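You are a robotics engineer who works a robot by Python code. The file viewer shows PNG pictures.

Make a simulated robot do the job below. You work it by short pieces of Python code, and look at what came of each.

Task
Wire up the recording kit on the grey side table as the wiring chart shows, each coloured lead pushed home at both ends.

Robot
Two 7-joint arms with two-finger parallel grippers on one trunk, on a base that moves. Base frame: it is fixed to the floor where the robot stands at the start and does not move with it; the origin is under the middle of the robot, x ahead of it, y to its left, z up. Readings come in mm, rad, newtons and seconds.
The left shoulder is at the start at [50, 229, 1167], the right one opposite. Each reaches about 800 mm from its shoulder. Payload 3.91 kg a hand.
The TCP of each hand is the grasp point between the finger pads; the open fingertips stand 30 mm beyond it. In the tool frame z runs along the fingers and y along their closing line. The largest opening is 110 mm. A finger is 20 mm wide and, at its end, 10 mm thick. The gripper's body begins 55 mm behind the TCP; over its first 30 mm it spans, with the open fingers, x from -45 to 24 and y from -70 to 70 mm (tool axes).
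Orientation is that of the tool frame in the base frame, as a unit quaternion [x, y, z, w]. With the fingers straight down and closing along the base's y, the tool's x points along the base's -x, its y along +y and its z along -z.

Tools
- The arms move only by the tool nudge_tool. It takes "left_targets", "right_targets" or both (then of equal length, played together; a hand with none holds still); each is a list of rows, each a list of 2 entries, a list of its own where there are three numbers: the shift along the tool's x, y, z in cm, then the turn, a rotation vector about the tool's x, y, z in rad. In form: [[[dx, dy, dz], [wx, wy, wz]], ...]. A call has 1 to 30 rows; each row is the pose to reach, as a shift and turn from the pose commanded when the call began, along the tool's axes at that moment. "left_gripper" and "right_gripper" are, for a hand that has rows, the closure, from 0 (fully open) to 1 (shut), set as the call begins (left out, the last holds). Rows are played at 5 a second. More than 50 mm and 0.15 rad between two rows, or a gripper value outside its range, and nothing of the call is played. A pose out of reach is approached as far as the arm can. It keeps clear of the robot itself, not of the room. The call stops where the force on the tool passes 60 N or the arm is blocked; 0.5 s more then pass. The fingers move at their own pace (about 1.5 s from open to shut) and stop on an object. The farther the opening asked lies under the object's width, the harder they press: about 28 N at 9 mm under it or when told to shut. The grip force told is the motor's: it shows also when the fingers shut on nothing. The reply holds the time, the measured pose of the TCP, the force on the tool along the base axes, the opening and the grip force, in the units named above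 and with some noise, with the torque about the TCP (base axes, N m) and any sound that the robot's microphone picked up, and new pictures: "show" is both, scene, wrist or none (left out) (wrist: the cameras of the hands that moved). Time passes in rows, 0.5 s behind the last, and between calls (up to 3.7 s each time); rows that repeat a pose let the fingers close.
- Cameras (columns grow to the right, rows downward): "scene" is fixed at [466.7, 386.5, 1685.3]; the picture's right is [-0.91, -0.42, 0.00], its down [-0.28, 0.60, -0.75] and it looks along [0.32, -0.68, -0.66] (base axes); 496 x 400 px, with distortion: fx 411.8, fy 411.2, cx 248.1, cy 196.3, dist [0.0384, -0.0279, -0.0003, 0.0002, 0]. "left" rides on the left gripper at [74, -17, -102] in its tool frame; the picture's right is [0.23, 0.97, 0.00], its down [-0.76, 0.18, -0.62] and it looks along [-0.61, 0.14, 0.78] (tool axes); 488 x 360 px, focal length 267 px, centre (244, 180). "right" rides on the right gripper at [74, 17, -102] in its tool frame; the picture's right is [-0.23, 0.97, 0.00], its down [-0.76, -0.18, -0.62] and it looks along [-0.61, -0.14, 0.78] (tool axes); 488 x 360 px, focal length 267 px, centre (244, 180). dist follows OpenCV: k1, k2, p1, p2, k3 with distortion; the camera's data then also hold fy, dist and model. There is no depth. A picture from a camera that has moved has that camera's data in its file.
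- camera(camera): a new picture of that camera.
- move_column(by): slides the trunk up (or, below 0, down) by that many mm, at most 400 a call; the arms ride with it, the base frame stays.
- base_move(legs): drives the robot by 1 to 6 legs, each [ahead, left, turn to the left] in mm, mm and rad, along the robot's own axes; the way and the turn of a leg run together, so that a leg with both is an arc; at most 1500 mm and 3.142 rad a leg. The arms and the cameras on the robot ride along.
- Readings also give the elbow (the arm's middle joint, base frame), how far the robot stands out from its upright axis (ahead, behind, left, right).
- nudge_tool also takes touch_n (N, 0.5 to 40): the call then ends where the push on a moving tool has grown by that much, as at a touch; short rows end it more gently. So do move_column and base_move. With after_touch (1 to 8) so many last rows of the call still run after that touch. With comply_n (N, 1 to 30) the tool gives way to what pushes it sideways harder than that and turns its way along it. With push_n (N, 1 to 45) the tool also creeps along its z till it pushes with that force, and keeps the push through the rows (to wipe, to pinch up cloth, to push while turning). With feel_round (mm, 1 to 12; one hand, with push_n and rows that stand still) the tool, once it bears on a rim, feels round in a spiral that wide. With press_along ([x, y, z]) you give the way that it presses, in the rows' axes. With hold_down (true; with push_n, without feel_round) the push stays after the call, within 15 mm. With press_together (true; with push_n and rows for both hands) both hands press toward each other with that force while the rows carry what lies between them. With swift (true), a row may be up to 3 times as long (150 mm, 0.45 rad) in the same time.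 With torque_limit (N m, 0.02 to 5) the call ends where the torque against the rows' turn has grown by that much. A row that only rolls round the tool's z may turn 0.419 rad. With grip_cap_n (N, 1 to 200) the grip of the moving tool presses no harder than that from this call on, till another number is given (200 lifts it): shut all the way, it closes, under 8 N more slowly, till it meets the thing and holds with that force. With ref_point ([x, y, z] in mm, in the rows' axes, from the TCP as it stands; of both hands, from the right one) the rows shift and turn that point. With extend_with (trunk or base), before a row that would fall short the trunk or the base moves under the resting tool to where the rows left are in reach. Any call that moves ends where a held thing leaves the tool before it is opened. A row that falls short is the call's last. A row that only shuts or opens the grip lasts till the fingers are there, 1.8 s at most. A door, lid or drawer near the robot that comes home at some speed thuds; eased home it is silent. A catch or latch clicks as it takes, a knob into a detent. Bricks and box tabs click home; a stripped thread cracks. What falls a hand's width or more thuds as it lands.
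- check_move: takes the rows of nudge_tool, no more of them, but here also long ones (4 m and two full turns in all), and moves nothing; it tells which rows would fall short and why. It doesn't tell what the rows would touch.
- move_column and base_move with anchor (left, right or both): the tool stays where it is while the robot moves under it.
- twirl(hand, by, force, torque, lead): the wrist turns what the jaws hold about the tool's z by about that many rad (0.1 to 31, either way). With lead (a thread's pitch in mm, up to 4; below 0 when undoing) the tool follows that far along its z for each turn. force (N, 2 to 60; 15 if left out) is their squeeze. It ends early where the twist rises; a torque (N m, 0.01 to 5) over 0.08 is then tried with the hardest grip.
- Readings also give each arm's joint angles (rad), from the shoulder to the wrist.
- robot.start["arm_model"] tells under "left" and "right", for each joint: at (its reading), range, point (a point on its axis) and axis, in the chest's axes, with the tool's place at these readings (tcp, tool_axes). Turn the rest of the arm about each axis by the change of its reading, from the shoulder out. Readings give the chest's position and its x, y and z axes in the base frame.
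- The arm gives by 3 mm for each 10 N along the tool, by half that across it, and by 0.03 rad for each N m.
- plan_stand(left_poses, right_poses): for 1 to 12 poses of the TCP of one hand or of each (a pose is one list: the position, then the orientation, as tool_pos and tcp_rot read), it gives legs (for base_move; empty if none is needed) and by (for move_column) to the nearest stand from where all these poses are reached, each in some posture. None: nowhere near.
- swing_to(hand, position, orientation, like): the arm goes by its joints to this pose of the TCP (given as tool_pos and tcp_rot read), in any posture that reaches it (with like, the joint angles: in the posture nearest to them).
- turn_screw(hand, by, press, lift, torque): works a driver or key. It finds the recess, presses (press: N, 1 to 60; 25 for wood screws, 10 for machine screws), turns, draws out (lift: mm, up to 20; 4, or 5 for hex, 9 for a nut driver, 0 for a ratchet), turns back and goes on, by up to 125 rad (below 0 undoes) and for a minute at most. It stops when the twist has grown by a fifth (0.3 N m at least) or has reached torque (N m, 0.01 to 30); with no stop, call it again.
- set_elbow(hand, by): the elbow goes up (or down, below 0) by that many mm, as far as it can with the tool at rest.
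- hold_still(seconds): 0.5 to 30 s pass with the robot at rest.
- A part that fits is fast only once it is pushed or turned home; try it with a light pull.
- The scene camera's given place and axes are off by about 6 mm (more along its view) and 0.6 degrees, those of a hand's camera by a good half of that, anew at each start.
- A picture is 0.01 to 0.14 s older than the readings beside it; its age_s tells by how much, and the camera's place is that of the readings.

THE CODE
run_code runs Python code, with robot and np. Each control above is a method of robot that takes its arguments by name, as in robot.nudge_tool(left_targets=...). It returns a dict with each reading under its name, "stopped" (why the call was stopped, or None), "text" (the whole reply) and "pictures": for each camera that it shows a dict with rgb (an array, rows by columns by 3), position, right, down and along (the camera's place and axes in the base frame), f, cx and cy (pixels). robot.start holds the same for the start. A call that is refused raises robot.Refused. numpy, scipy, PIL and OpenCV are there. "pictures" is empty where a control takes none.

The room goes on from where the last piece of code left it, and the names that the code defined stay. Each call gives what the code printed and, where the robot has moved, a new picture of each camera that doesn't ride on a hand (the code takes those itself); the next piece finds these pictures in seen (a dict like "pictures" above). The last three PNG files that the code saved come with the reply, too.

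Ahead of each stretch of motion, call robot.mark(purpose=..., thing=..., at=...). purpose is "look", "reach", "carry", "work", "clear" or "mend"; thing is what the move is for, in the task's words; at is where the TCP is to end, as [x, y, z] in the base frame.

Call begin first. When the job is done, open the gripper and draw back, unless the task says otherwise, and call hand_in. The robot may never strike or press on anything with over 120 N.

Request:
begin()

```text
The code runs in /workdir/runs/start0.
t: 0.0
left_tool_pos: [352.0, -24.3, 1187.5]
left_tcp_rot: [0.001, 1.0, -0.001, -0.001]
left_force: [0.6, -0.7, -0.7]
left_ft_torque: [-0.03, 0.02, -0.02]
left_opening: 110.2
left_grip_force: 0.1
left_joint angles: [1.984, 0.178, -1.344, 1.634, -1.131, 1.824, -1.58]
left_elbow: [329.6, 265.7, 1297.3]
right_tool_pos: [306.0, -369.7, 1127.6]
right_tcp_rot: [0.0, 1.0, -0.001, 0.001]
right_force: [0.2, -0.1, 0.7]
right_ft_torque: [0.0, 0.01, 0.01]
right_opening: 110.0
right_grip_force: 0.0
right_joint angles: [-0.105, 1.731, 0.569, 2.133, -1.176, 1.866, -2.466]
right_elbow: [74.5, -533.7, 1224.0]
trunk travel left (down, up): [-387.0, 116.0]
robot x, y, heading: [-2.8, 4.2, 0.002]
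stands out: [405.0, 295.0, 322.0, 600.0]
chest position: [-0.0, -0.4, 1166.7]
chest axes: [[1.0, 0.0, 0.0], [0.0, 1.0, 0.0], [0.0, 0.0, 1.0]]
at 0 s; pictures: scene
```

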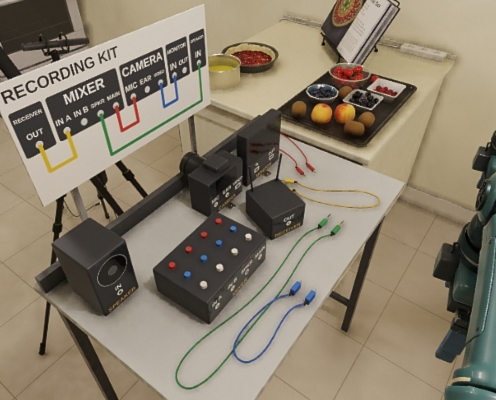

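```python
from PIL import Image
import cv2, json
print(robot.start.keys())
print(robot.start['arm_model'])
def save(p,name,s=2,box=None):
    im=Image.fromarray(p['rgb'] if isinstance(p,dict) else p)
    if box: im=im.crop(box)
    im=im.resize((int(im.width*s),int(im.height*s)),Image.LANCZOS)
    im.save(name)
S=robot.camera(camera='scene'); print(S['text'])
s0=S['pictures']['scene']
l0=robot.camera(camera='left')['pictures']['left']
r0=robot.camera(camera='right')['pictures']['right']
for p in (s0,l0,r0): print({k:v for k,v in p.items() if k!='rgb'})
save(s0,'s.png',3);save(l0,'l.png',2);save(r0,'r.png',2)
```

```text
dict_keys(['stopped', 'text', 't', 'left_tool_pos', 'left_tcp_rot', 'left_force', 'left_ft_torque', 'left_opening', 'left_grip_force', 'left_joint angles', 'left_elbow', 'right_tool_pos', 'right_tcp_rot', 'right_force', 'right_ft_torque', 'right_opening', 'right_grip_force', 'right_joint angles', 'right_elbow', 'trunk travel left (down, up)', 'robot x, y, heading', 'stands out', 'chest position', 'chest axes', 'pictures', 'arm_model'])
{'left': {'at': [1.98426, 0.17733, -1.34338, 1.63415, -1.1308, 1.82317, -1.58005], 'range': [[-1.15192, 2.96706], [-0.40143, 2.56563], [-2.56563, 2.56563], [0.03491, 2.51327], [-2.86234, 2.86234], [-2.00713, 2.00713], [-3.00197, 3.00197]], 'point': [[50.0, 164.6, 0.0], [50.0, 229.0, 0.0], [133.8, 245.4, 36.8], [330.8, 264.5, 128.1], [349.7, 173.9, 160.4], [351.7, -23.7, 211.4], [351.7, -23.7, 156.4]], 'axis': [[0.0, -1.0, 0.0], [-0.4018, 0.0, 0.9157], [-0.9014, -0.1764, -0.3955], [0.4279, -0.222, -0.8761], [-0.0095, 0.9682, -0.25], [1.0, 0.0098, -0.0002], [0.0002, 0.0002, 1.0]], 'slides': [False, False, False, False, False, False, False], 'tcp': [351.6, -23.7, 21.4], 'tool_axes': [[-1.0, -0.0004, 0.0002], [-0.0004, 1.0, -0.0002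], [-0.0002, -0.0002, -1.0]]}, 'right': {'at': [-0.10472, 1.73049, 0.56985, 2.13262, -1.17583, 1.86541, -2.46615], 'range': [[-1.15192, 2.96706], [-0.40143, 2.56563], [-2.56563, 2.56563], [0.03491, 2.51327], [-2.86234, 2.86234], [-2.00713, 2.00713], [-3.00197, 3.00197]], 'point': [[50.0, -164.6, 0.0], [50.0, -229.0, 0.0], [51.5, -320.8, 14.7], [73.0, -533.3, 57.9], [154.5, -491.7, 93.1], [306.9, -369.6, 152.1], [306.9, -369.6, 97.1]], 'axis': [[0.0, -1.0, 0.0], [-0.9945, 0.0, 0.1045], [0.0166, -0.9873, 0.1582], [-0.4496, 0.1339, 0.8831], [0.7469, 0.5986, 0.2895], [-0.6251, 0.7805, -0.0009], [-0.0002, -0.0013, -1.0]], 'slides': [False, False, False, False, False, False, False], 'tcp': [306.9, -369.8, -37.9], 'tool_axes': [[-1.0, 0.0001, 0.0002], [0.0001, 1.0, -0.0013], [-0.0002, -0.0013, -1.0]]}}
taken
{'position': array([ 466.7,  386.5, 1685.3]), 'right': array([-0.9055, -0.4243,  0.    ]), 'down': array([-0.2793,  0.5961, -0.7528]), 'along': array([ 0.3194, -0.6816, -0.6583]), 'f': 411.8, 'cx': 248.1, 'cy': 196.3, 'fy': 411.2, 'dist': array([ 0.0384, -0.0279, -0.0003,  0.0002,  0.    ]), 'model': 'radial', 'age_s': 0.025}
{'position': array([ 278.6,  -41.1, 1288.6]), 'right': array([-0.2274,  0.9738,  0.0011]), 'down': array([0.7619, 0.1772, 0.6229]), 'along': array([ 0.6065,  0.1424, -0.7823]), 'f': 266.9, 'cx': 244.0, 'cy': 180.0, 'age_s': 0.046}
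{'position': array([ 233.6, -352.2, 1230.8]), 'right': array([ 0.2274,  0.9738, -0.0014]), 'down': array([ 0.7619, -0.1771,  0.623 ]), 'along': array([ 0.6065, -0.1428, -0.7823]), 'f': 266.9, 'cx': 244.0, 'cy': 180.0, 'age_s': 0.032}
at 0 s; pictures: s.png, l.png, r.png
```

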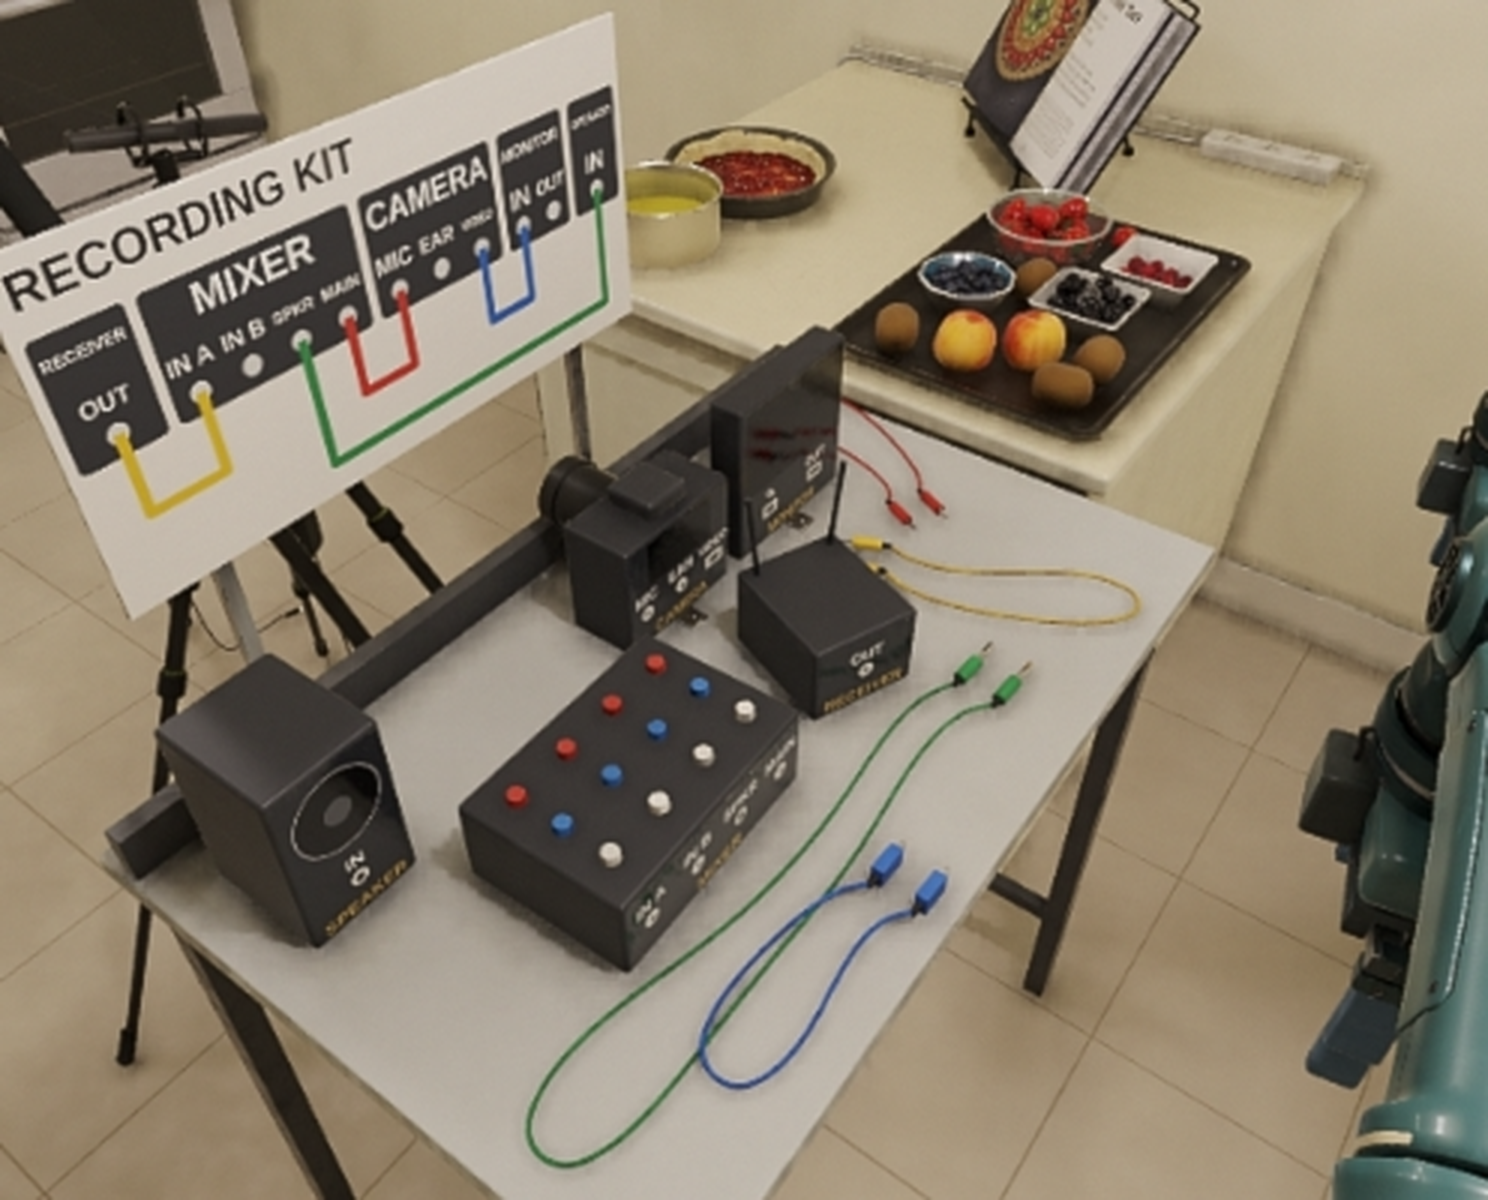

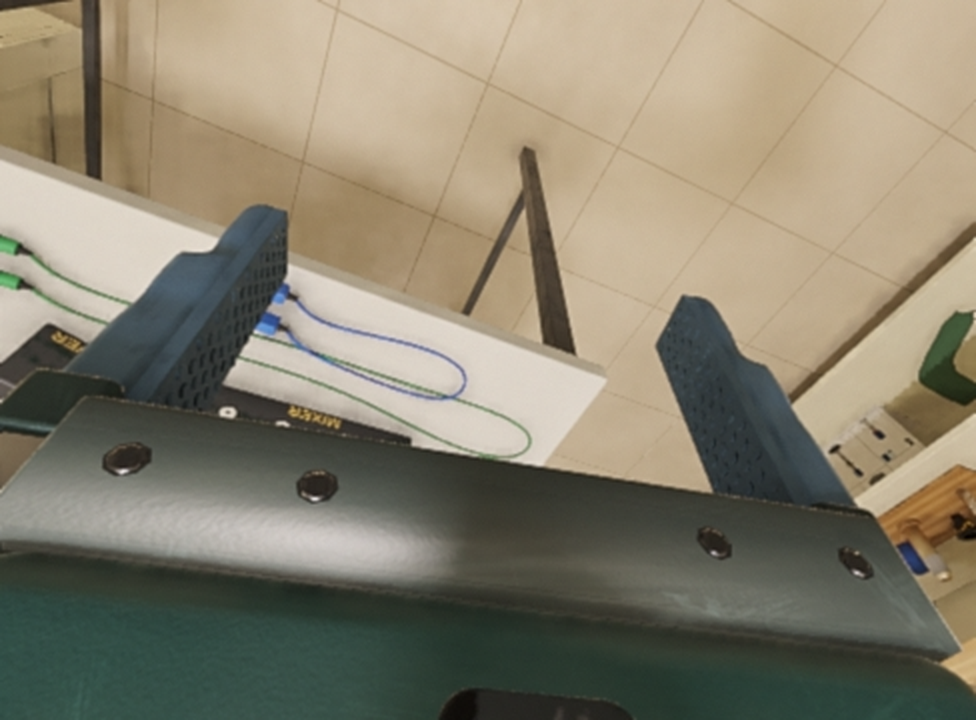

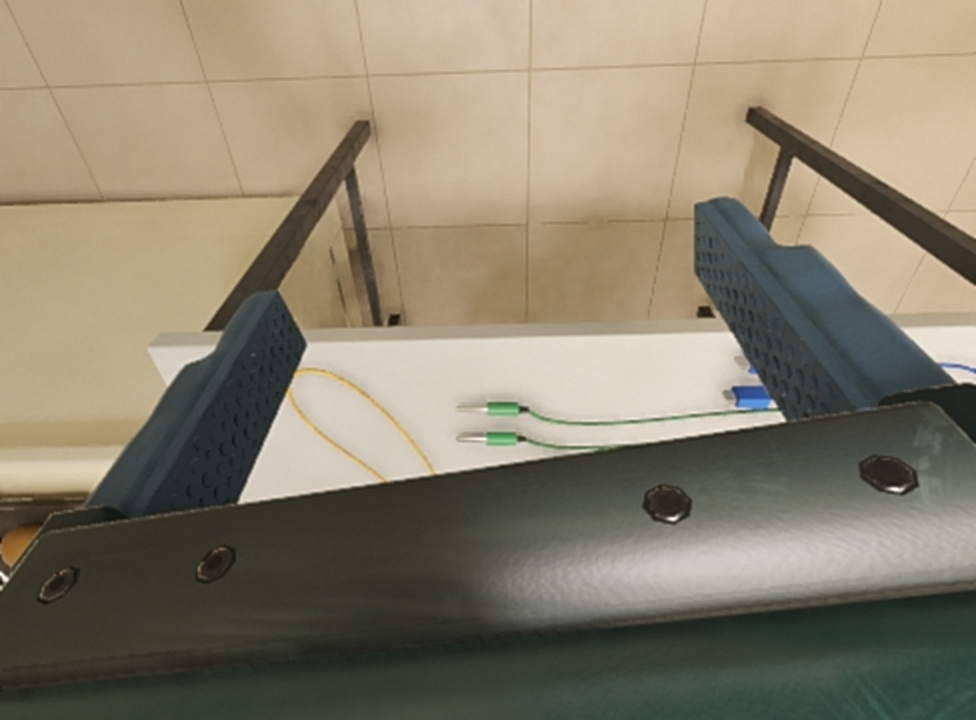

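```python
from scipy.spatial.transform import Rotation as Rot
def cam(name,n=6):
    ps=[robot.camera(camera=name)['pictures'][name] for i in range(n)]
    p=dict(ps[0]); p['rgb']=np.clip(np.mean([q['rgb'].astype(float) for q in ps],0)+.5,0,255).astype(np.uint8)
    for k in ('position','right','down','along'): p[k]=np.mean([q[k] for q in ps],0)
    return p
def ray(p,u,v):
    K=np.array([[p['f'],0,p['cx']],[0,p.get('fy',p['f']),p['cy']],[0,0,1.]])
    x,y=cv2.undistortPoints(np.array([[[u,v]]],float),K,np.array(p.get('dist',np.zeros(5)),float))[0,0]
    d=x*np.array(p['right'])+y*np.array(p['down'])+np.array(p['along'])
    return np.array(p['position']),d/np.linalg.norm(d)
def onz(p,u,v,z):
    o,d=ray(p,u,v); return o+d*(z-o[2])/d[2]
def proj(p,X):
    X=np.atleast_2d(X)-p['position']; c=np.stack([X@p['right'],X@p['down'],X@p['along']],1)
    K=np.array([[p['f'],0,p['cx']],[0,p.get('fy',p['f']),p['cy']],[0,0,1.]])
    return cv2.projectPoints(c,np.zeros(3),np.zeros(3),K,np.array(p.get('dist',np.zeros(5)),float))[0][:,0].squeeze()
def tri(obs):
    A=np.zeros((3,3));b=np.zeros(3)
    for p,u,v in obs:
        o,d=ray(p,u,v);M=np.eye(3)-np.outer(d,d);A+=M;b+=M@o
    X=np.linalg.solve(A,b)
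    return X,[np.round(proj(p,X)-[u,v],1) for p,u,v in obs]
from PIL import ImageDraw
def zoom(p,name,box,s=8,gam=1.0,grid=10,pts=None):
    a=p['rgb'] if isinstance(p,dict) else p
    a=(255*(a/255.)**gam).astype(np.uint8)
    im=Image.fromarray(a).crop(box); im=im.resize((im.width*s,im.height*s),Image.BICUBIC)
    d=ImageDraw.Draw(im)
    for u in range((box[0]//grid+1)*grid,box[2],grid):
        x=(u-box[0]+.5)*s; d.line([x,0,x,8],fill=(255,0,255)); d.text((x-8,9),str(u),fill=(255,0,255))
        for v in range((box[1]//grid+1)*grid,box[3],grid):
            y=(v-box[1]+.5)*s; d.point([(x,y),(x+1,y),(x,y+1),(x-1,y),(x,y-1)],fill=(255,0,255))
    for v in range((box[1]//grid+1)*grid,box[3],grid):
        y=(v-box[1]+.5)*s; d.line([0,y,8,y],fill=(255,0,255)); d.text((10,y-5),str(v),fill=(255,0,255))
    if pts is not None:
        for u,v in np.atleast_2d(pts):
            x=(u-box[0]+.5)*s;y=(v-box[1]+.5)*s; d.ellipse([x-3,y-3,x+3,y+3],outline=(0,255,255))
    im.save(name)
np.set_printoptions(precision=3,suppress=True)
s0=cam('scene',10);l0=cam('left');r0=cam('right')
zoom(s0,'a.png',(170,100,330,250),8,0.7)
zoom(s0,'b.png',(40,200,280,340),6,0.7)
zoom(s0,'c.png',(0,0,220,210),6)
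```

```text
at 0 s; pictures: a.png, b.png, c.png
```

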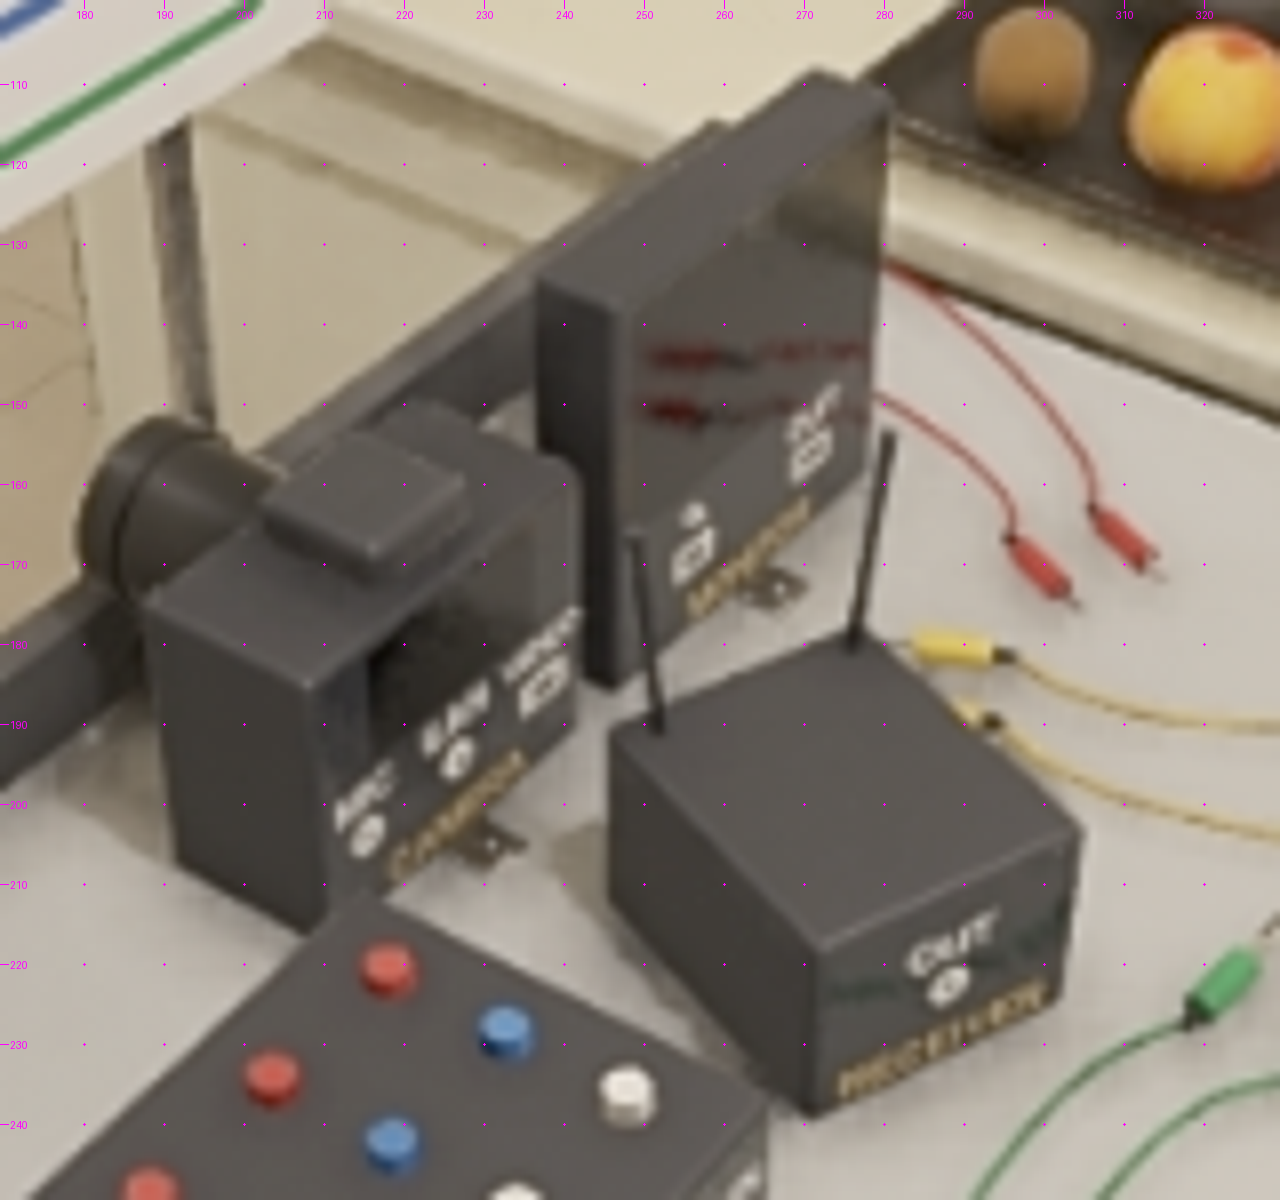

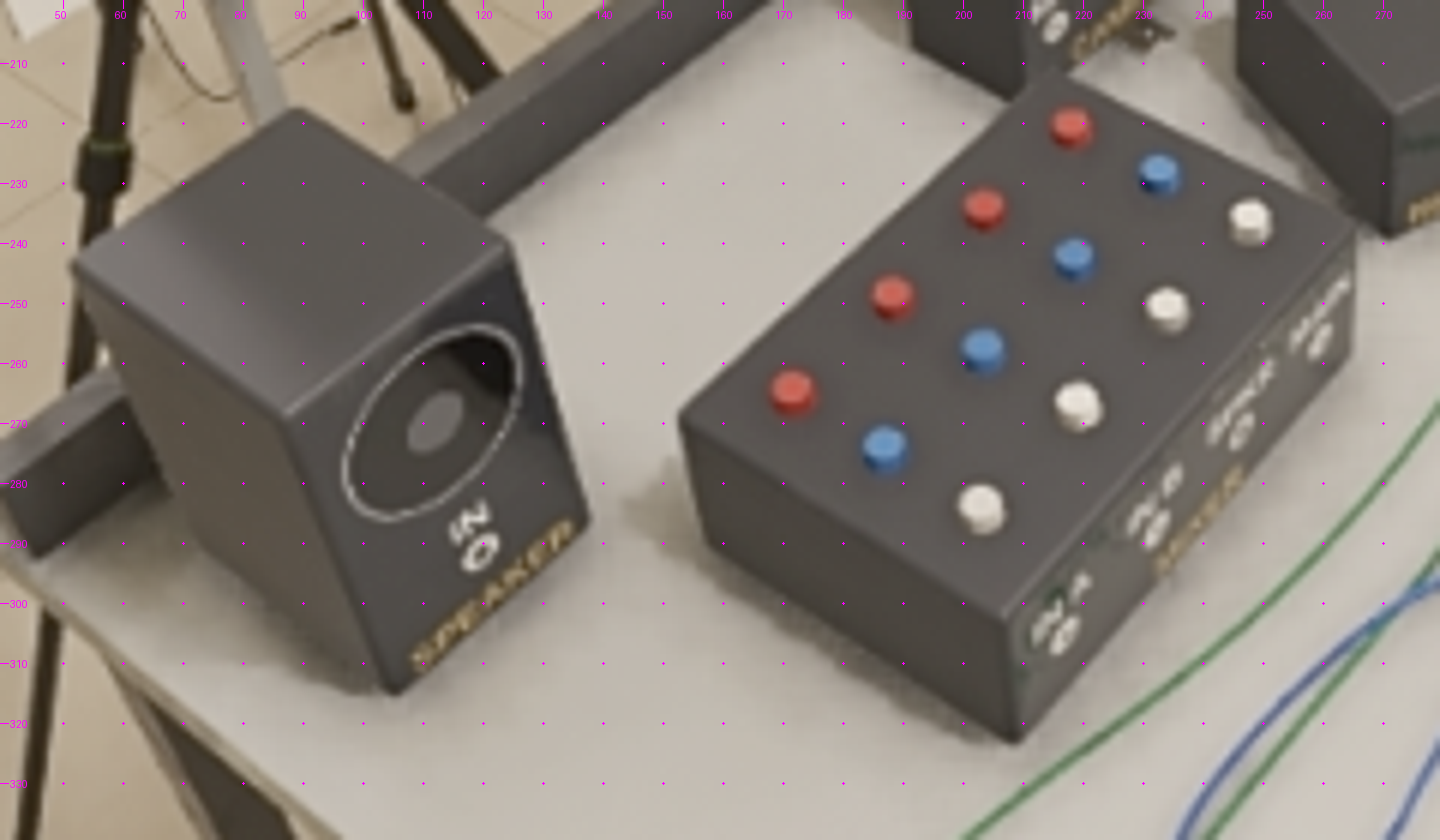

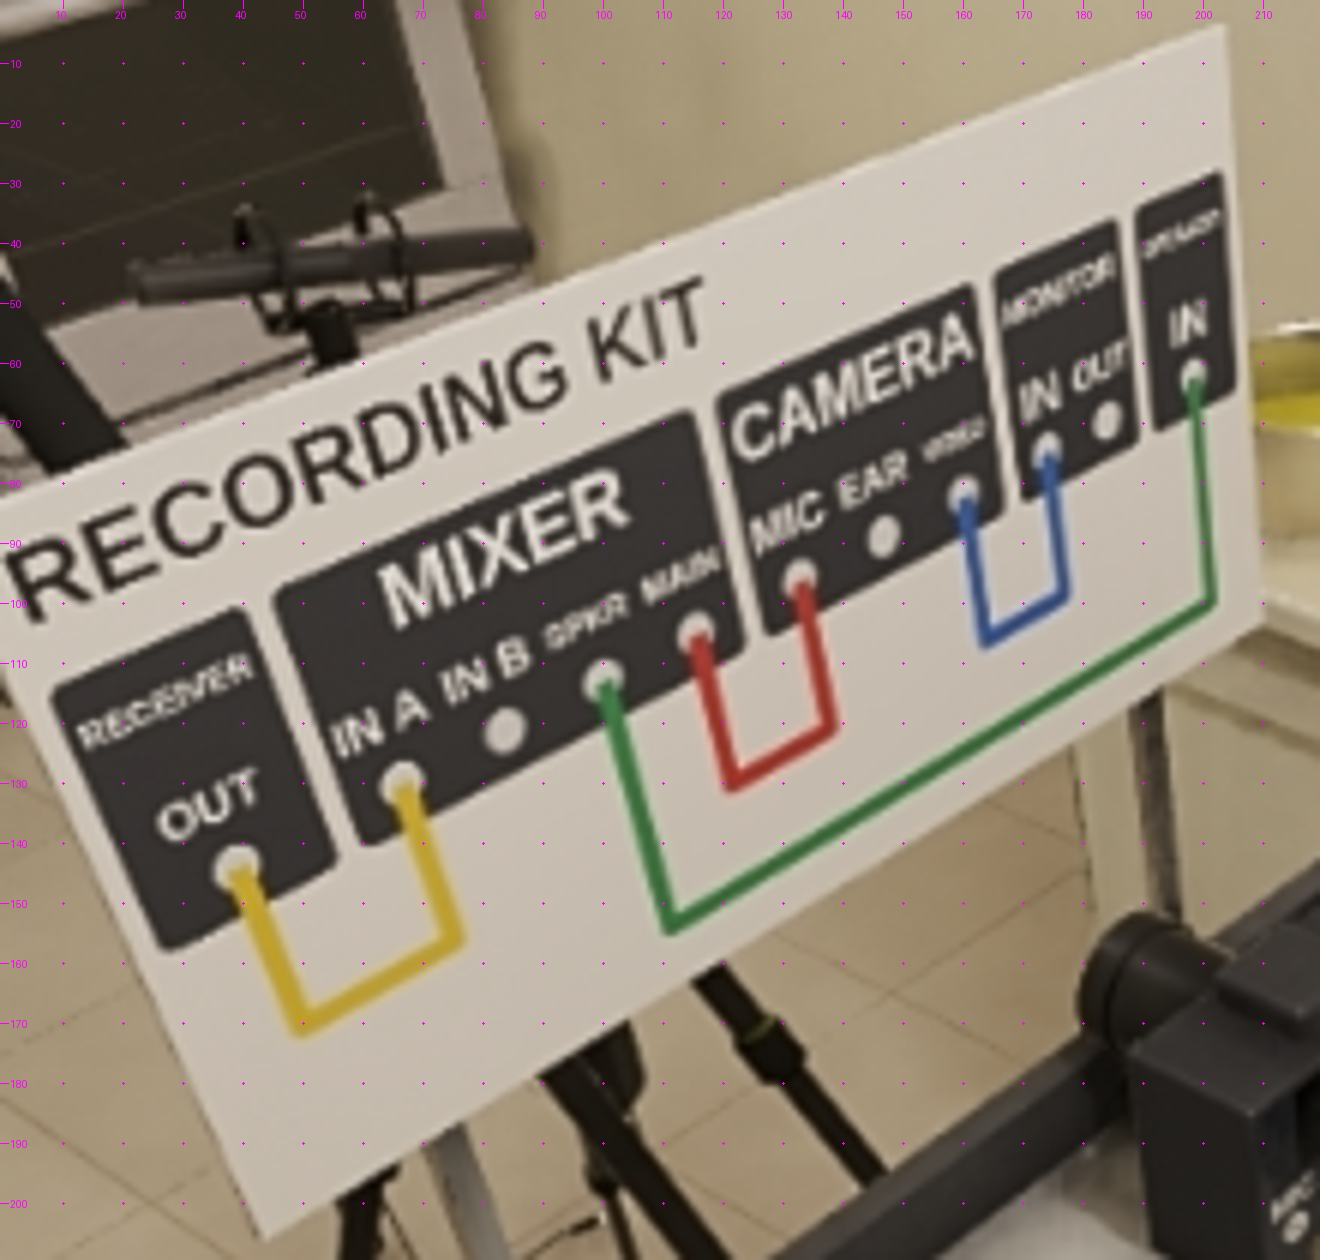

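```python
zoom(s0,'a.png',(260,150,420,320),7,1)
zoom(r0,'b.png',(60,150,400,250),4,1)
zoom(l0,'c.png',(0,100,320,240),4)
```

```text
at 0 s; pictures: a.png, b.png, c.png
```

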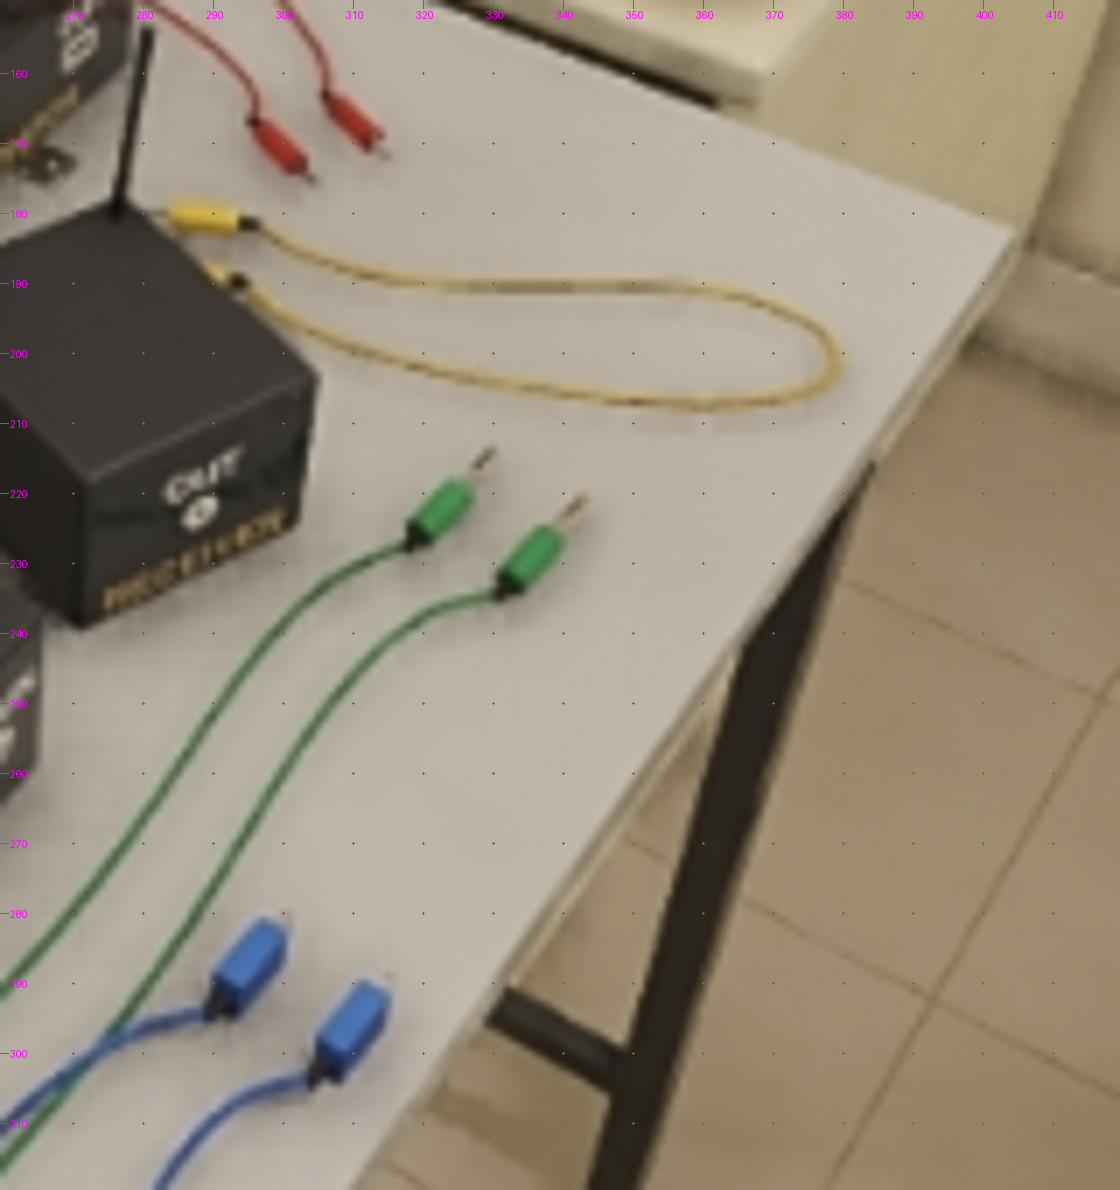

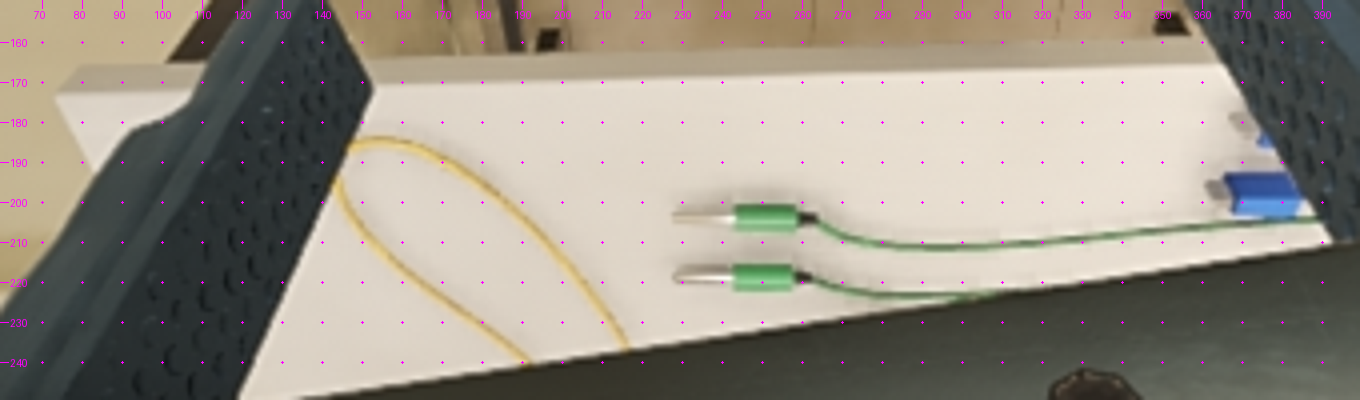

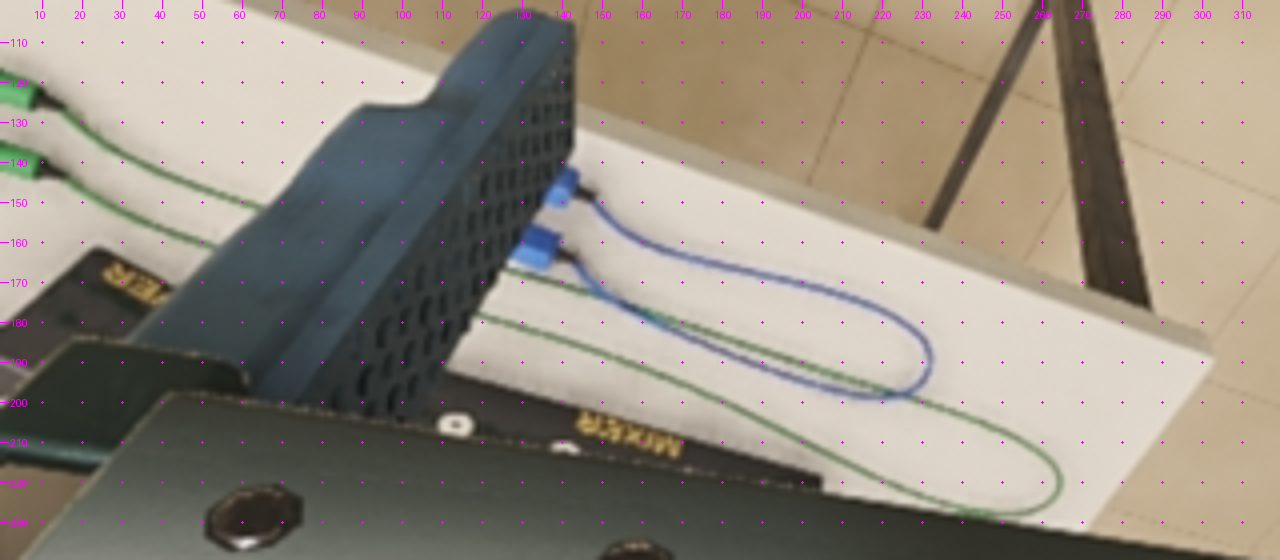

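```python
print('corner',tri([(s0,404,183),(r0,73.5,172.8)]))
print('g near',tri([(s0,335.5,229),(r0,250.7,203.7)]))
print('g far',tri([(s0,322.7,222.2),(r0,250.2,218.6)]))
print('g near boot',tri([(s0,331,234.5),(r0,263.5,204),(l0,15,126)]))
print('g far boot',tri([(s0,318,227.3),(r0,262,218.8),(l0,15,142.8)]))
print('b near boot',tri([(s0,304.3,303.8),(l0,147.7,148.5)]))
print('b far boot',tri([(s0,289.7,294.3),(l0,142.7,164)]))
print('mixer corner',tri([(s0,208.7,323.3),(l0,204.7,218.7)]))
print('rec corner',tri([(s0,271,239.3),(l0,23.5,161.5)]))
```

```text
corner (array([ 446.431, -718.075,  859.857]), [array([0.4, 3.2]), array([-3.5,  4.9])])
g near (array([ 580.434, -424.415,  870.863]), [array([1. , 3.2]), array([-1.9,  4.4])])
g far (array([ 620.036, -434.266,  870.905]), [array([0.9, 3.2]), array([-1.9,  4.3])])
g near boot (array([ 588.091, -397.579,  862.992]), [array([-0.4,  5.3]), array([-0.1,  1.7]), array([-8.4,  1.5])])
g far boot (array([ 627.828, -408.595,  862.309]), [array([-0.3,  5.5]), array([-0.4,  1.5]), array([-8. ,  2.2])])
b near boot (array([ 579.064, -160.879,  870.342]), [array([0.8, 4.1]), array([-4.2,  2.9])])
b far boot (array([ 618.81 , -171.133,  868.766]), [array([0.7, 4.3]), array([-4.4,  2.9])])
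mixer corner (array([758.512, -31.647, 855.182]), [array([0.6, 4.3]), array([-3.1,  2.4])])
rec corner (array([ 791.999, -495.45 ,  702.5  ]), [array([ 1.4, -5.5]), array([ 8.6, -2.1])])
at 0 s; pictures: none, as the robot has not moved
```

```python
def topview(p,name,z=860,xr=(400,1250),yr=(-950,300),s=1.0,gam=0.8,grid=100):
    ys=np.arange(yr[1],yr[0],-1/s); xs=np.arange(xr[1],xr[0],-1/s)
    Y,X=np.meshgrid(ys,xs)
    P=np.stack([X.ravel(),Y.ravel(),np.full(X.size,z)],1)-p['position']
    c=np.stack([P@p['right'],P@p['down'],P@p['along']],1); x=c[:,0]/c[:,2];y=c[:,1]/c[:,2]
    d=p.get('dist',np.zeros(5)); r2=x*x+y*y; k=1+d[0]*r2+d[1]*r2*r2
    u=(x*k*p['f']+p['cx']);v=(y*k*p.get('fy',p['f'])+p['cy']); u[c[:,2]<=0]=-99
    a=cv2.remap(p['rgb'],u.reshape(X.shape).astype('f4'),v.reshape(X.shape).astype('f4'),cv2.INTER_CUBIC)
    im=Image.fromarray((255*(a/255.)**gam).astype(np.uint8));dr=ImageDraw.Draw(im)
    for x in range(int(np.ceil(xr[0]/grid))*grid,xr[1],grid):
        dr.text((2,(xr[1]-x)*s-5),str(x),fill=(255,0,255))
        for y in range(int(np.ceil(yr[0]/grid))*grid,yr[1],grid):
            a_,b_=(yr[1]-y)*s,(xr[1]-x)*s
            dr.line([a_-3,b_,a_+3,b_],fill=(255,0,255));dr.line([a_,b_-3,a_,b_+3],fill=(255,0,255));dr.text((a_-10,2),str(y),fill=(255,0,255))
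    im.save(name)
topview(s0,'a.png')
Z=860
def height(p,base,u,v):
    o,d=ray(p,u,v); t=np.dot(base[:2]-o[:2],d[:2])/np.dot(d[:2],d[:2]); return o+d*t
dev={'mixer':((208.7,323.3),(206.7,302),[(265.3,238),(215.5,211),(152.5,268.5)]),
'speaker':((105.2,315.3),(87.3,268.5),[(124.3,240),(89,217),(51.3,243.5)]),
'receiver':((271,239.3),(272,218),[(305,203),(277,177.5),(245.3,191)]),
'camera':((208.3,216.5),(207.7,185),[(242,157.5),(222,149.5),(187.5,175)]),
'monitor':((246,186),(246,138.5),[(281,111.5),(271.5,108),(236.3,134.5)])}
for k,(b,t,o) in dev.items():
    B=onz(s0,*b,Z);T=height(s0,B,*t); C=[onz(s0,*q,T[2]) for q in o]
    e=C[0]-T
    print(k,B,'h',T[2]-Z,[c[:2].round() for c in C],'w',np.linalg.norm(e),'yaw in',np.degrees(np.arctan2(e[0],-e[1])))
for k,q in dict(red1=(299.5,170.3),red2=(309.7,166.7),yel1=(288.5,180.3),yel2boot=(293,189.5),g1=(335.5,229),g2=(322.7,222.2),b1=(310,296),b2=(295.3,287)).items(): print(k,onz(s0,*q,Z+8))
```

```text
mixer [763.227 -37.865 860.   ] h 81.41900460531394 [array([ 723., -260.]), array([ 880., -294.]), array([919., -64.])] w 225.58174192246435 yaw in -10.054121152042532
speaker [986.829  43.299 860.   ] h 166.1836033985851 [array([968., -52.]), array([1086.,  -76.]), array([1102.,   21.])] w 96.02016353227305 yaw in -10.907558012888119
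receiver [ 735.324 -333.411  860.   ] h 80.7057108236911 [array([ 677., -425.]), array([ 787., -495.]), array([ 845., -401.])] w 108.27033192672242 yaw in -32.48635201283591
camera [ 933.399 -339.165  860.   ] h 117.31655628610417 [array([ 900., -495.]), array([ 972., -507.]), array([1001., -357.])] w 155.76342621349377 yaw in -10.659033939954876
monitor [ 893.923 -509.686  860.   ] h 176.21442909551251 [array([ 860., -694.]), array([ 895., -702.]), array([ 928., -517.])] w 187.36111587242922 yaw in -10.390834603768264
red1 [ 766.616 -646.822  868.   ]
red2 [ 742.914 -679.264  868.   ]
yel1 [ 780.447 -583.289  868.   ]
yel2boot [ 751.853 -547.004  868.   ]
g1 [ 586.695 -437.734  868.   ]
g2 [ 626.567 -448.4    868.   ]
b1 [ 579.672 -198.086  868.   ]
b2 [ 619.815 -207.54   868.   ]
at 0 s; pictures: a.png
```

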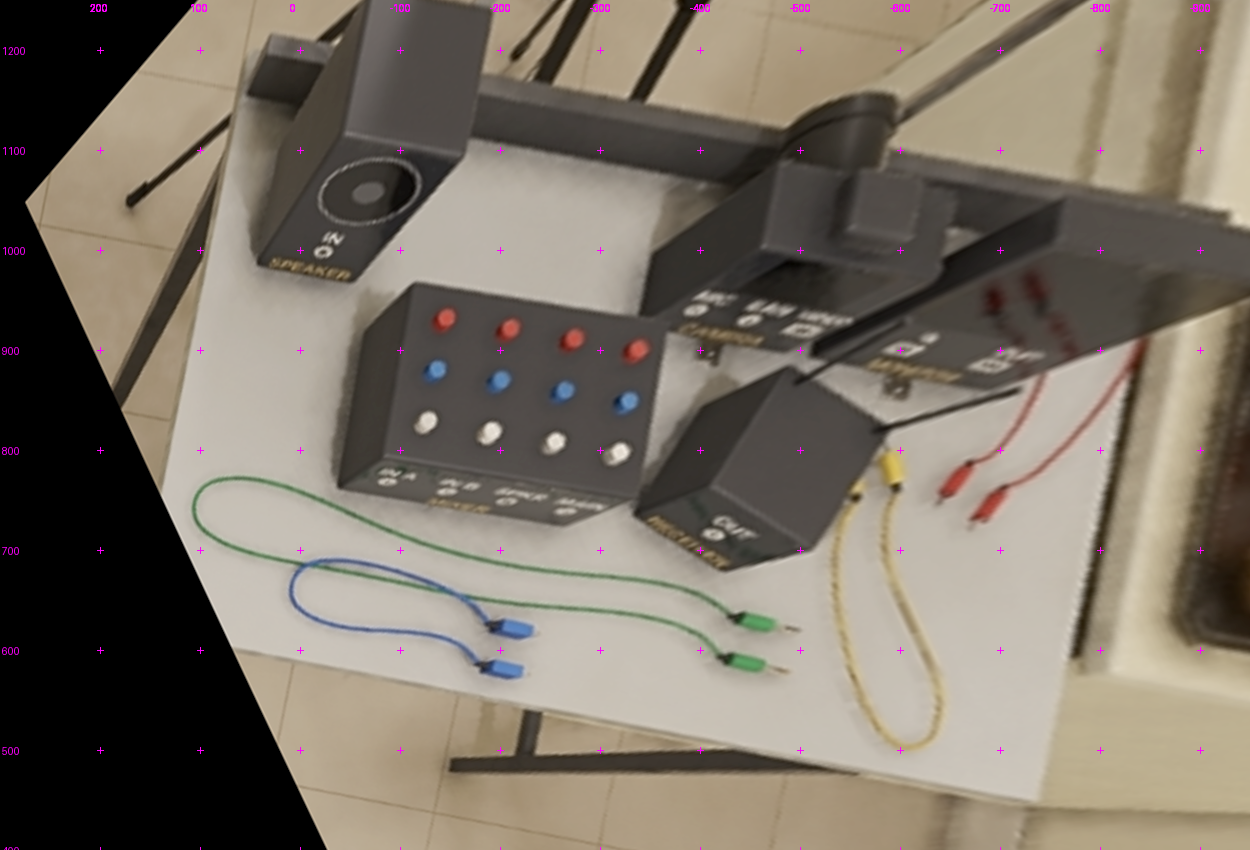

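```python
A0=np.radians(-10.4); U=np.array([np.cos(A0),np.sin(A0),0]);V=np.array([-np.sin(A0),np.cos(A0),0]);W=np.array([0,0,1.])
def uv(P): P=np.array(P); return np.stack([P@U,P@V,P@W],-1)
def xy(u,v,z): return u*U+v*V+z*W
def onplane(p,u,v,P0,n):
    o,d=ray(p,u,v); return o+d*np.dot(P0-o,n)/np.dot(d,n)
def dirv(y): y=np.radians(y); return np.array([np.cos(y),np.sin(y),0])
B={k:onz(s0,*dev[k][0],Z) for k in dev}
spx=dict(INA=('mixer',216.7,305.3),INB=('mixer',232,287.6),SPKR=('mixer',246.2,271.2),MAIN=('mixer',259.3,256.2),SIN=('speaker',119.5,291.6),ROUT=('receiver',288,222.6),MIC=('camera',215.4,203.8),EAR=('camera',226.7,194.4),VID=('camera',237.4,185.2),MIN=('monitor',256.1,169),MOUT=('monitor',270.8,156.3))
SK={}
for k,(d,u,v) in spx.items():
    SK[k]=onplane(s0,u,v,B[d],dirv(-32.5) if d=='receiver' else U); print(k,SK[k].round(),uv(SK[k]).round())
for b,t in (((251.5,191),(249,166.5)),((276,180.7),(280.6,153.5))):
    P=onz(s0,*b,Z+80.7);print('ant',uv(P),height(s0,P,*t)[2]-Z)
for k in B: print(k,uv(B[k]))
def Rof(r,h): return Rot.from_quat(r[h+'_tcp_rot']).as_matrix()
R=Rof(robot.start,'left');T=np.array(robot.start['left_tool_pos'])
for q in ((42,198),(437,256)): print('body',R.T@(onplane(l0,*q,T-55*R[:,2],R[:,2])-T))
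for q in ((143,105),(143,137),(341,148),(328,173)): print('tip',R.T@(onplane(l0,*q,T+30*R[:,2],R[:,2])-T))
zoom(s0,'a.png',(400,100,496,400),4,0.6,pts=proj(s0,[T,T+R@[0,55,30],T+R@[0,-55,30],T+R@[-45,70,-55],T+R@[-45,-70,-55],T+R@[-45,0,-85],T+R@[-45,0,-135]]))
AM=robot.start['arm_model']
def fk(h,q,chest=np.zeros(3),yaw=0):
    m=AM[h];Rm=np.eye(3);t=np.zeros(3);pts=[]
    for i in range(7):
        a=np.array(m['axis'][i]);p=np.array(m['point'][i]);pts.append(Rm@p+t)
        Ri=Rot.from_rotvec(a/np.linalg.norm(a)*(q[i]-m['at'][i])).as_matrix()
        t=Rm@(p-Ri@p)+t;Rm=Rm@Ri
    C=Rot.from_euler('z',yaw).as_matrix()
    return C@(Rm@m['tcp']+t)+chest,C@Rm@np.array(m['tool_axes']).T,np.array(pts)@C.T+chest
def ori(yaw,tilt):
    # tool +x (camera side) toward yaw; fingers lean forward by tilt
    f=dirv(yaw);t=np.radians(tilt);z=f*np.sin(t)-W*np.cos(t);x=f*np.cos(t)+W*np.sin(t)
    return np.stack([x,np.cross(z,x),z],1)
from scipy.optimize import least_squares
def ik(h,P,R,chest,yaw,q0=None,n=6):
    rg=np.array(AM[h]['range']);mid=rg.mean(1);half=(rg[:,1]-rg[:,0])/2;best=None
    rs=np.random.RandomState(0)
    for i in range(n):
        q=np.array(q0 if q0 is not None else AM[h]['at']) if i==0 else mid+half*rs.uniform(-.7,.7,7)
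        def f(q):
            p,r,_=fk(h,q,chest,yaw);return np.r_[p-P,300*Rot.from_matrix(r@R.T).as_rotvec(),2*((q-mid)/half)**4]
        s=least_squares(f,q,bounds=(rg[:,0],rg[:,1]),max_nfev=60)
        if best is None or s.cost<best.cost:best=s
    return best.x,np.linalg.norm(best.fun[:6]),np.min(half-abs(best.x-mid))
```

```text
INA [758. -68. 892.] [758.  69. 892.]
INB [ 747. -124.  894.] [758.  13. 894.]
SPKR [ 737. -180.  897.] [758. -44. 897.]
MAIN [ 727. -235.  899.] [ 758. -100.  899.]
SIN [978.  -6. 893.] [963. 170. 893.]
ROUT [ 706. -379.  895.] [ 763. -246.  895.]
MIC [ 927. -373.  884.] [ 979. -200.  884.]
EAR [ 918. -425.  882.] [ 979. -253.  882.]
VID [ 908. -478.  882.] [ 979. -306.  882.]
MIN [ 884. -564.  893.] [ 971. -395.  893.]
MOUT [ 869. -647.  892.] [ 971. -480.  892.]
ant [ 889.11  -252.476  940.7  ] 166.11461559401778
ant [ 858.143 -330.637  940.7  ] 176.3942147407888
mixer [757.524 100.535 860.   ]
speaker [962.801 220.73  860.   ]
receiver [ 783.431 -195.194  860.   ]
camera [ 979.291 -165.096  860.   ]
monitor [ 971.245 -339.943  860.   ]
body [ 21.944 -53.079 -55.   ]
body [ 23.263  51.579 -55.   ]
tip [  7.801 -54.486  30.   ]
tip [-11.306 -54.498  30.   ]
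tip [ 7.207 56.009 30.   ]
tip [-11.203  56.312  30.   ]
at 0 s; pictures: a.png
```

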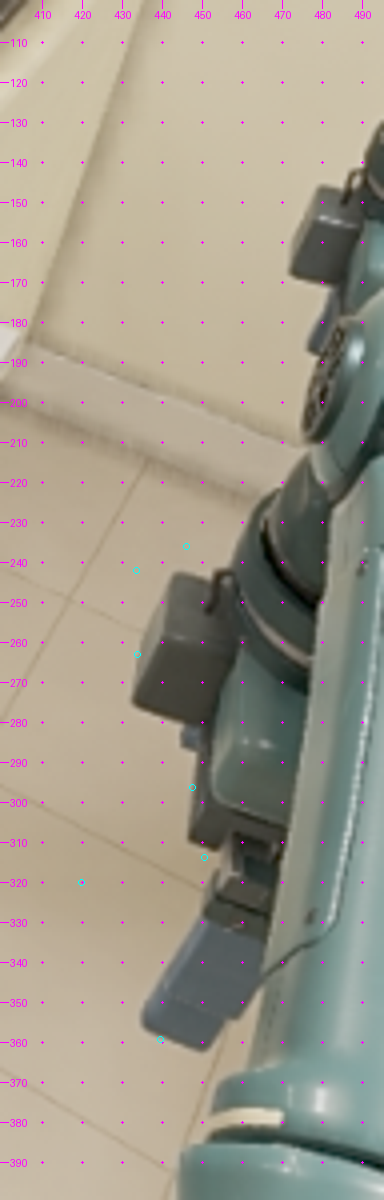

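```python
def tcp_for(P,R,d=22): return np.array(P)-d*R[:,2]
keys=[('right','blue pick',xy(606,-90,868),-100,30),('left','blue pick',xy(647,-92,868),-100,8),
('left','video',xy(945,-293,893),-10,8),('right','monitor',xy(945,-395,893),-10,30),
('left','green pick',xy(697,-328,868),-100,35),('right','green pick',xy(656,-324,868),-100,30),('left','spk',xy(940,170,893),-10,35),('right','SPKR',xy(700,-44,893),-10,30),('left','SPKR',xy(700,-44,893),-10,30),
('right','red pick',xy(870,-499,868),145,10),('right','MIC',xy(945,-190,893),-10,10),('right','yel',xy(860,-400,868),10,30),('right','ROUT',xy(720,-230,893),-32,30),('right','INA',xy(715,69,893),-10,30),('left','hold',xy(830,-250,941),-60,20)]
for bu,bv,bz in((200,-170,1167),(200,-170,1250)):
    print(bu,bv,bz)
    for h,n,P,y,t in keys:
        R=ori(y,t);q,e,m=ik(h,tcp_for(P,R),R,xy(bu,bv,bz),A0,n=3)
        print('  ',h,n,q.round(2),round(e,1),round(m,2),uv(fk(h,q,xy(bu,bv,bz),A0)[2][3]).round())
ps=[robot.camera(camera='left') for i in range(4)]
print(ps[0].keys());print([p['pictures']['left']['position'] for p in ps],[p['pictures']['left']['along'] for p in ps])
```

```text
200 -170 1167
   right blue pick [ 1.46 -0.39 -1.87  0.97 -1.62  1.81  2.93] 0.0 0.01 [ 527. -264. 1130.]
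   left blue pick [ 1.43  0.56 -1.67  1.74 -1.67  1.29 -0.38] 0.0 0.72 [ 521.  206. 1127.]
   left video [ 1.46 -0.4  -1.57  0.16 -1.73  1.15  0.59] 123.7 0.0 [ 526.  -81. 1135.]
   right monitor [ 1.42  0.28 -1.57  0.58 -1.8   0.93  0.37] 0.0 0.55 [ 550. -465. 1121.]
   left green pick [ 1.25  0.04 -1.5   1.15 -1.57  0.95 -0.57] 0.0 0.44 [ 546.   52. 1071.]
   right green pick [ 1.64  0.29 -2.04  1.58 -1.66  1.63  2.85] 0.0 0.15 [ 552. -470. 1180.]
   left spk [ 1.38  0.53 -1.52  0.69 -1.78  0.82  0.23] 0.0 0.66 [ 523.  198. 1115.]
   right SPKR [ 1.5  -0.14 -1.79  1.35 -2.13  1.34  1.61] 0.0 0.26 [ 553. -335. 1142.]
   left SPKR [ 1.49  0.66 -1.78  1.97 -2.26  1.27  1.48] 0.0 0.54 [ 505.  235. 1143.]
   right red pick [ 1.46  0.23 -2.05  0.13 -1.03  1.48 -2.83] 49.3 0.1 [ 553. -453. 1125.]
   right MIC [ 1.46 -0.24 -1.5   0.13 -1.76  1.19  0.38] 70.6 0.1 [ 545. -306. 1135.]
   right yel [ 1.32  0.66 -1.51  1.21 -1.85  0.9   0.25] 0.0 1.02 [ 498. -574. 1104.]
   right ROUT [ 1.6   0.29 -1.9   1.69 -2.1   1.4   1.9 ] 0.0 0.61 [ 553. -468. 1170.]
   right INA [ 1.32 -0.4  -1.57  0.96 -2.34  1.36  1.41] 33.9 0.0 [ 519. -259. 1098.]
   left hold [ 1.51 -0.12 -1.55  0.65 -1.59  1.19 -0.1 ] 0.0 0.28 [ 555.    1. 1150.]
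200 -170 1250
   right blue pick [ 1.07 -0.4  -1.58  0.8  -2.21  1.88  2.8 ] 3.1 0.0 [ 493. -259. 1116.]
   left blue pick [ 1.22  0.52 -1.65  1.62 -1.84  1.21 -0.43] 0.0 0.8 [ 512.  196. 1153.]
   left video [ 1.33 -0.4  -1.56  0.14 -1.8   1.03  0.59] 135.1 0.0 [ 519.  -81. 1183.]
   right monitor [ 1.27  0.07 -1.4   0.15 -1.82  0.77  0.11] 2.5 0.12 [ 548. -400. 1162.]
   left green pick [ 1.1  -0.02 -1.51  0.96 -1.6   0.87 -0.73] 0.0 0.38 [ 527.   32. 1111.]
   right green pick [ 1.34  0.29 -1.9   1.43 -1.92  1.65  2.82] 0.0 0.19 [ 544. -468. 1176.]
   left spk [ 1.24  0.36 -1.46  0.36 -1.68  0.67  0.01] 0.0 0.33 [ 532.  150. 1155.]
   right SPKR [ 1.31 -0.17 -1.84  1.22 -2.3   1.26  1.61] 0.0 0.23 [ 540. -327. 1166.]
   left SPKR [ 1.31  0.62 -1.83  1.85 -2.46  1.17  1.52] 0.0 0.41 [ 503.  224. 1177.]
   right red pick [ 1.34  0.22 -2.1   0.13 -0.97  1.33 -2.84] 63.1 0.1 [ 546. -451. 1170.]
   right MIC [ 1.33 -0.23 -1.56  0.13 -1.74  1.06  0.39] 82.5 0.1 [ 539. -308. 1180.]
   right yel [ 1.18  0.58 -1.53  1.04 -1.87  0.74  0.18] 0.0 0.98 [ 500. -552. 1148.]
   right ROUT [ 1.41  0.25 -1.92  1.57 -2.27  1.33  1.93] 0.0 0.59 [ 549. -459. 1193.]
   right INA [ 1.11 -0.4  -1.57  0.87 -2.53  1.25  1.4 ] 41.8 0.0 [ 499. -259. 1128.]
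   left hold [ 1.36 -0.18 -1.55  0.51 -1.66  1.08 -0.18] 0.0 0.22 [ 545.  -18. 1188.]
dict_keys(['stopped', 'text', 'taken', 'pictures'])
[array([ 278.6,  -41.1, 1288.6]), array([ 278.6,  -41.1, 1288.6]), array([ 278.6,  -41.1, 1288.6]), array([ 278.6,  -41.1, 1288.6])] [array([ 0.607,  0.142, -0.782]), array([ 0.607,  0.142, -0.782]), array([ 0.607,  0.142, -0.782]), array([ 0.607,  0.142, -0.782])]
at 0 s; pictures: none, as the robot has not moved
```

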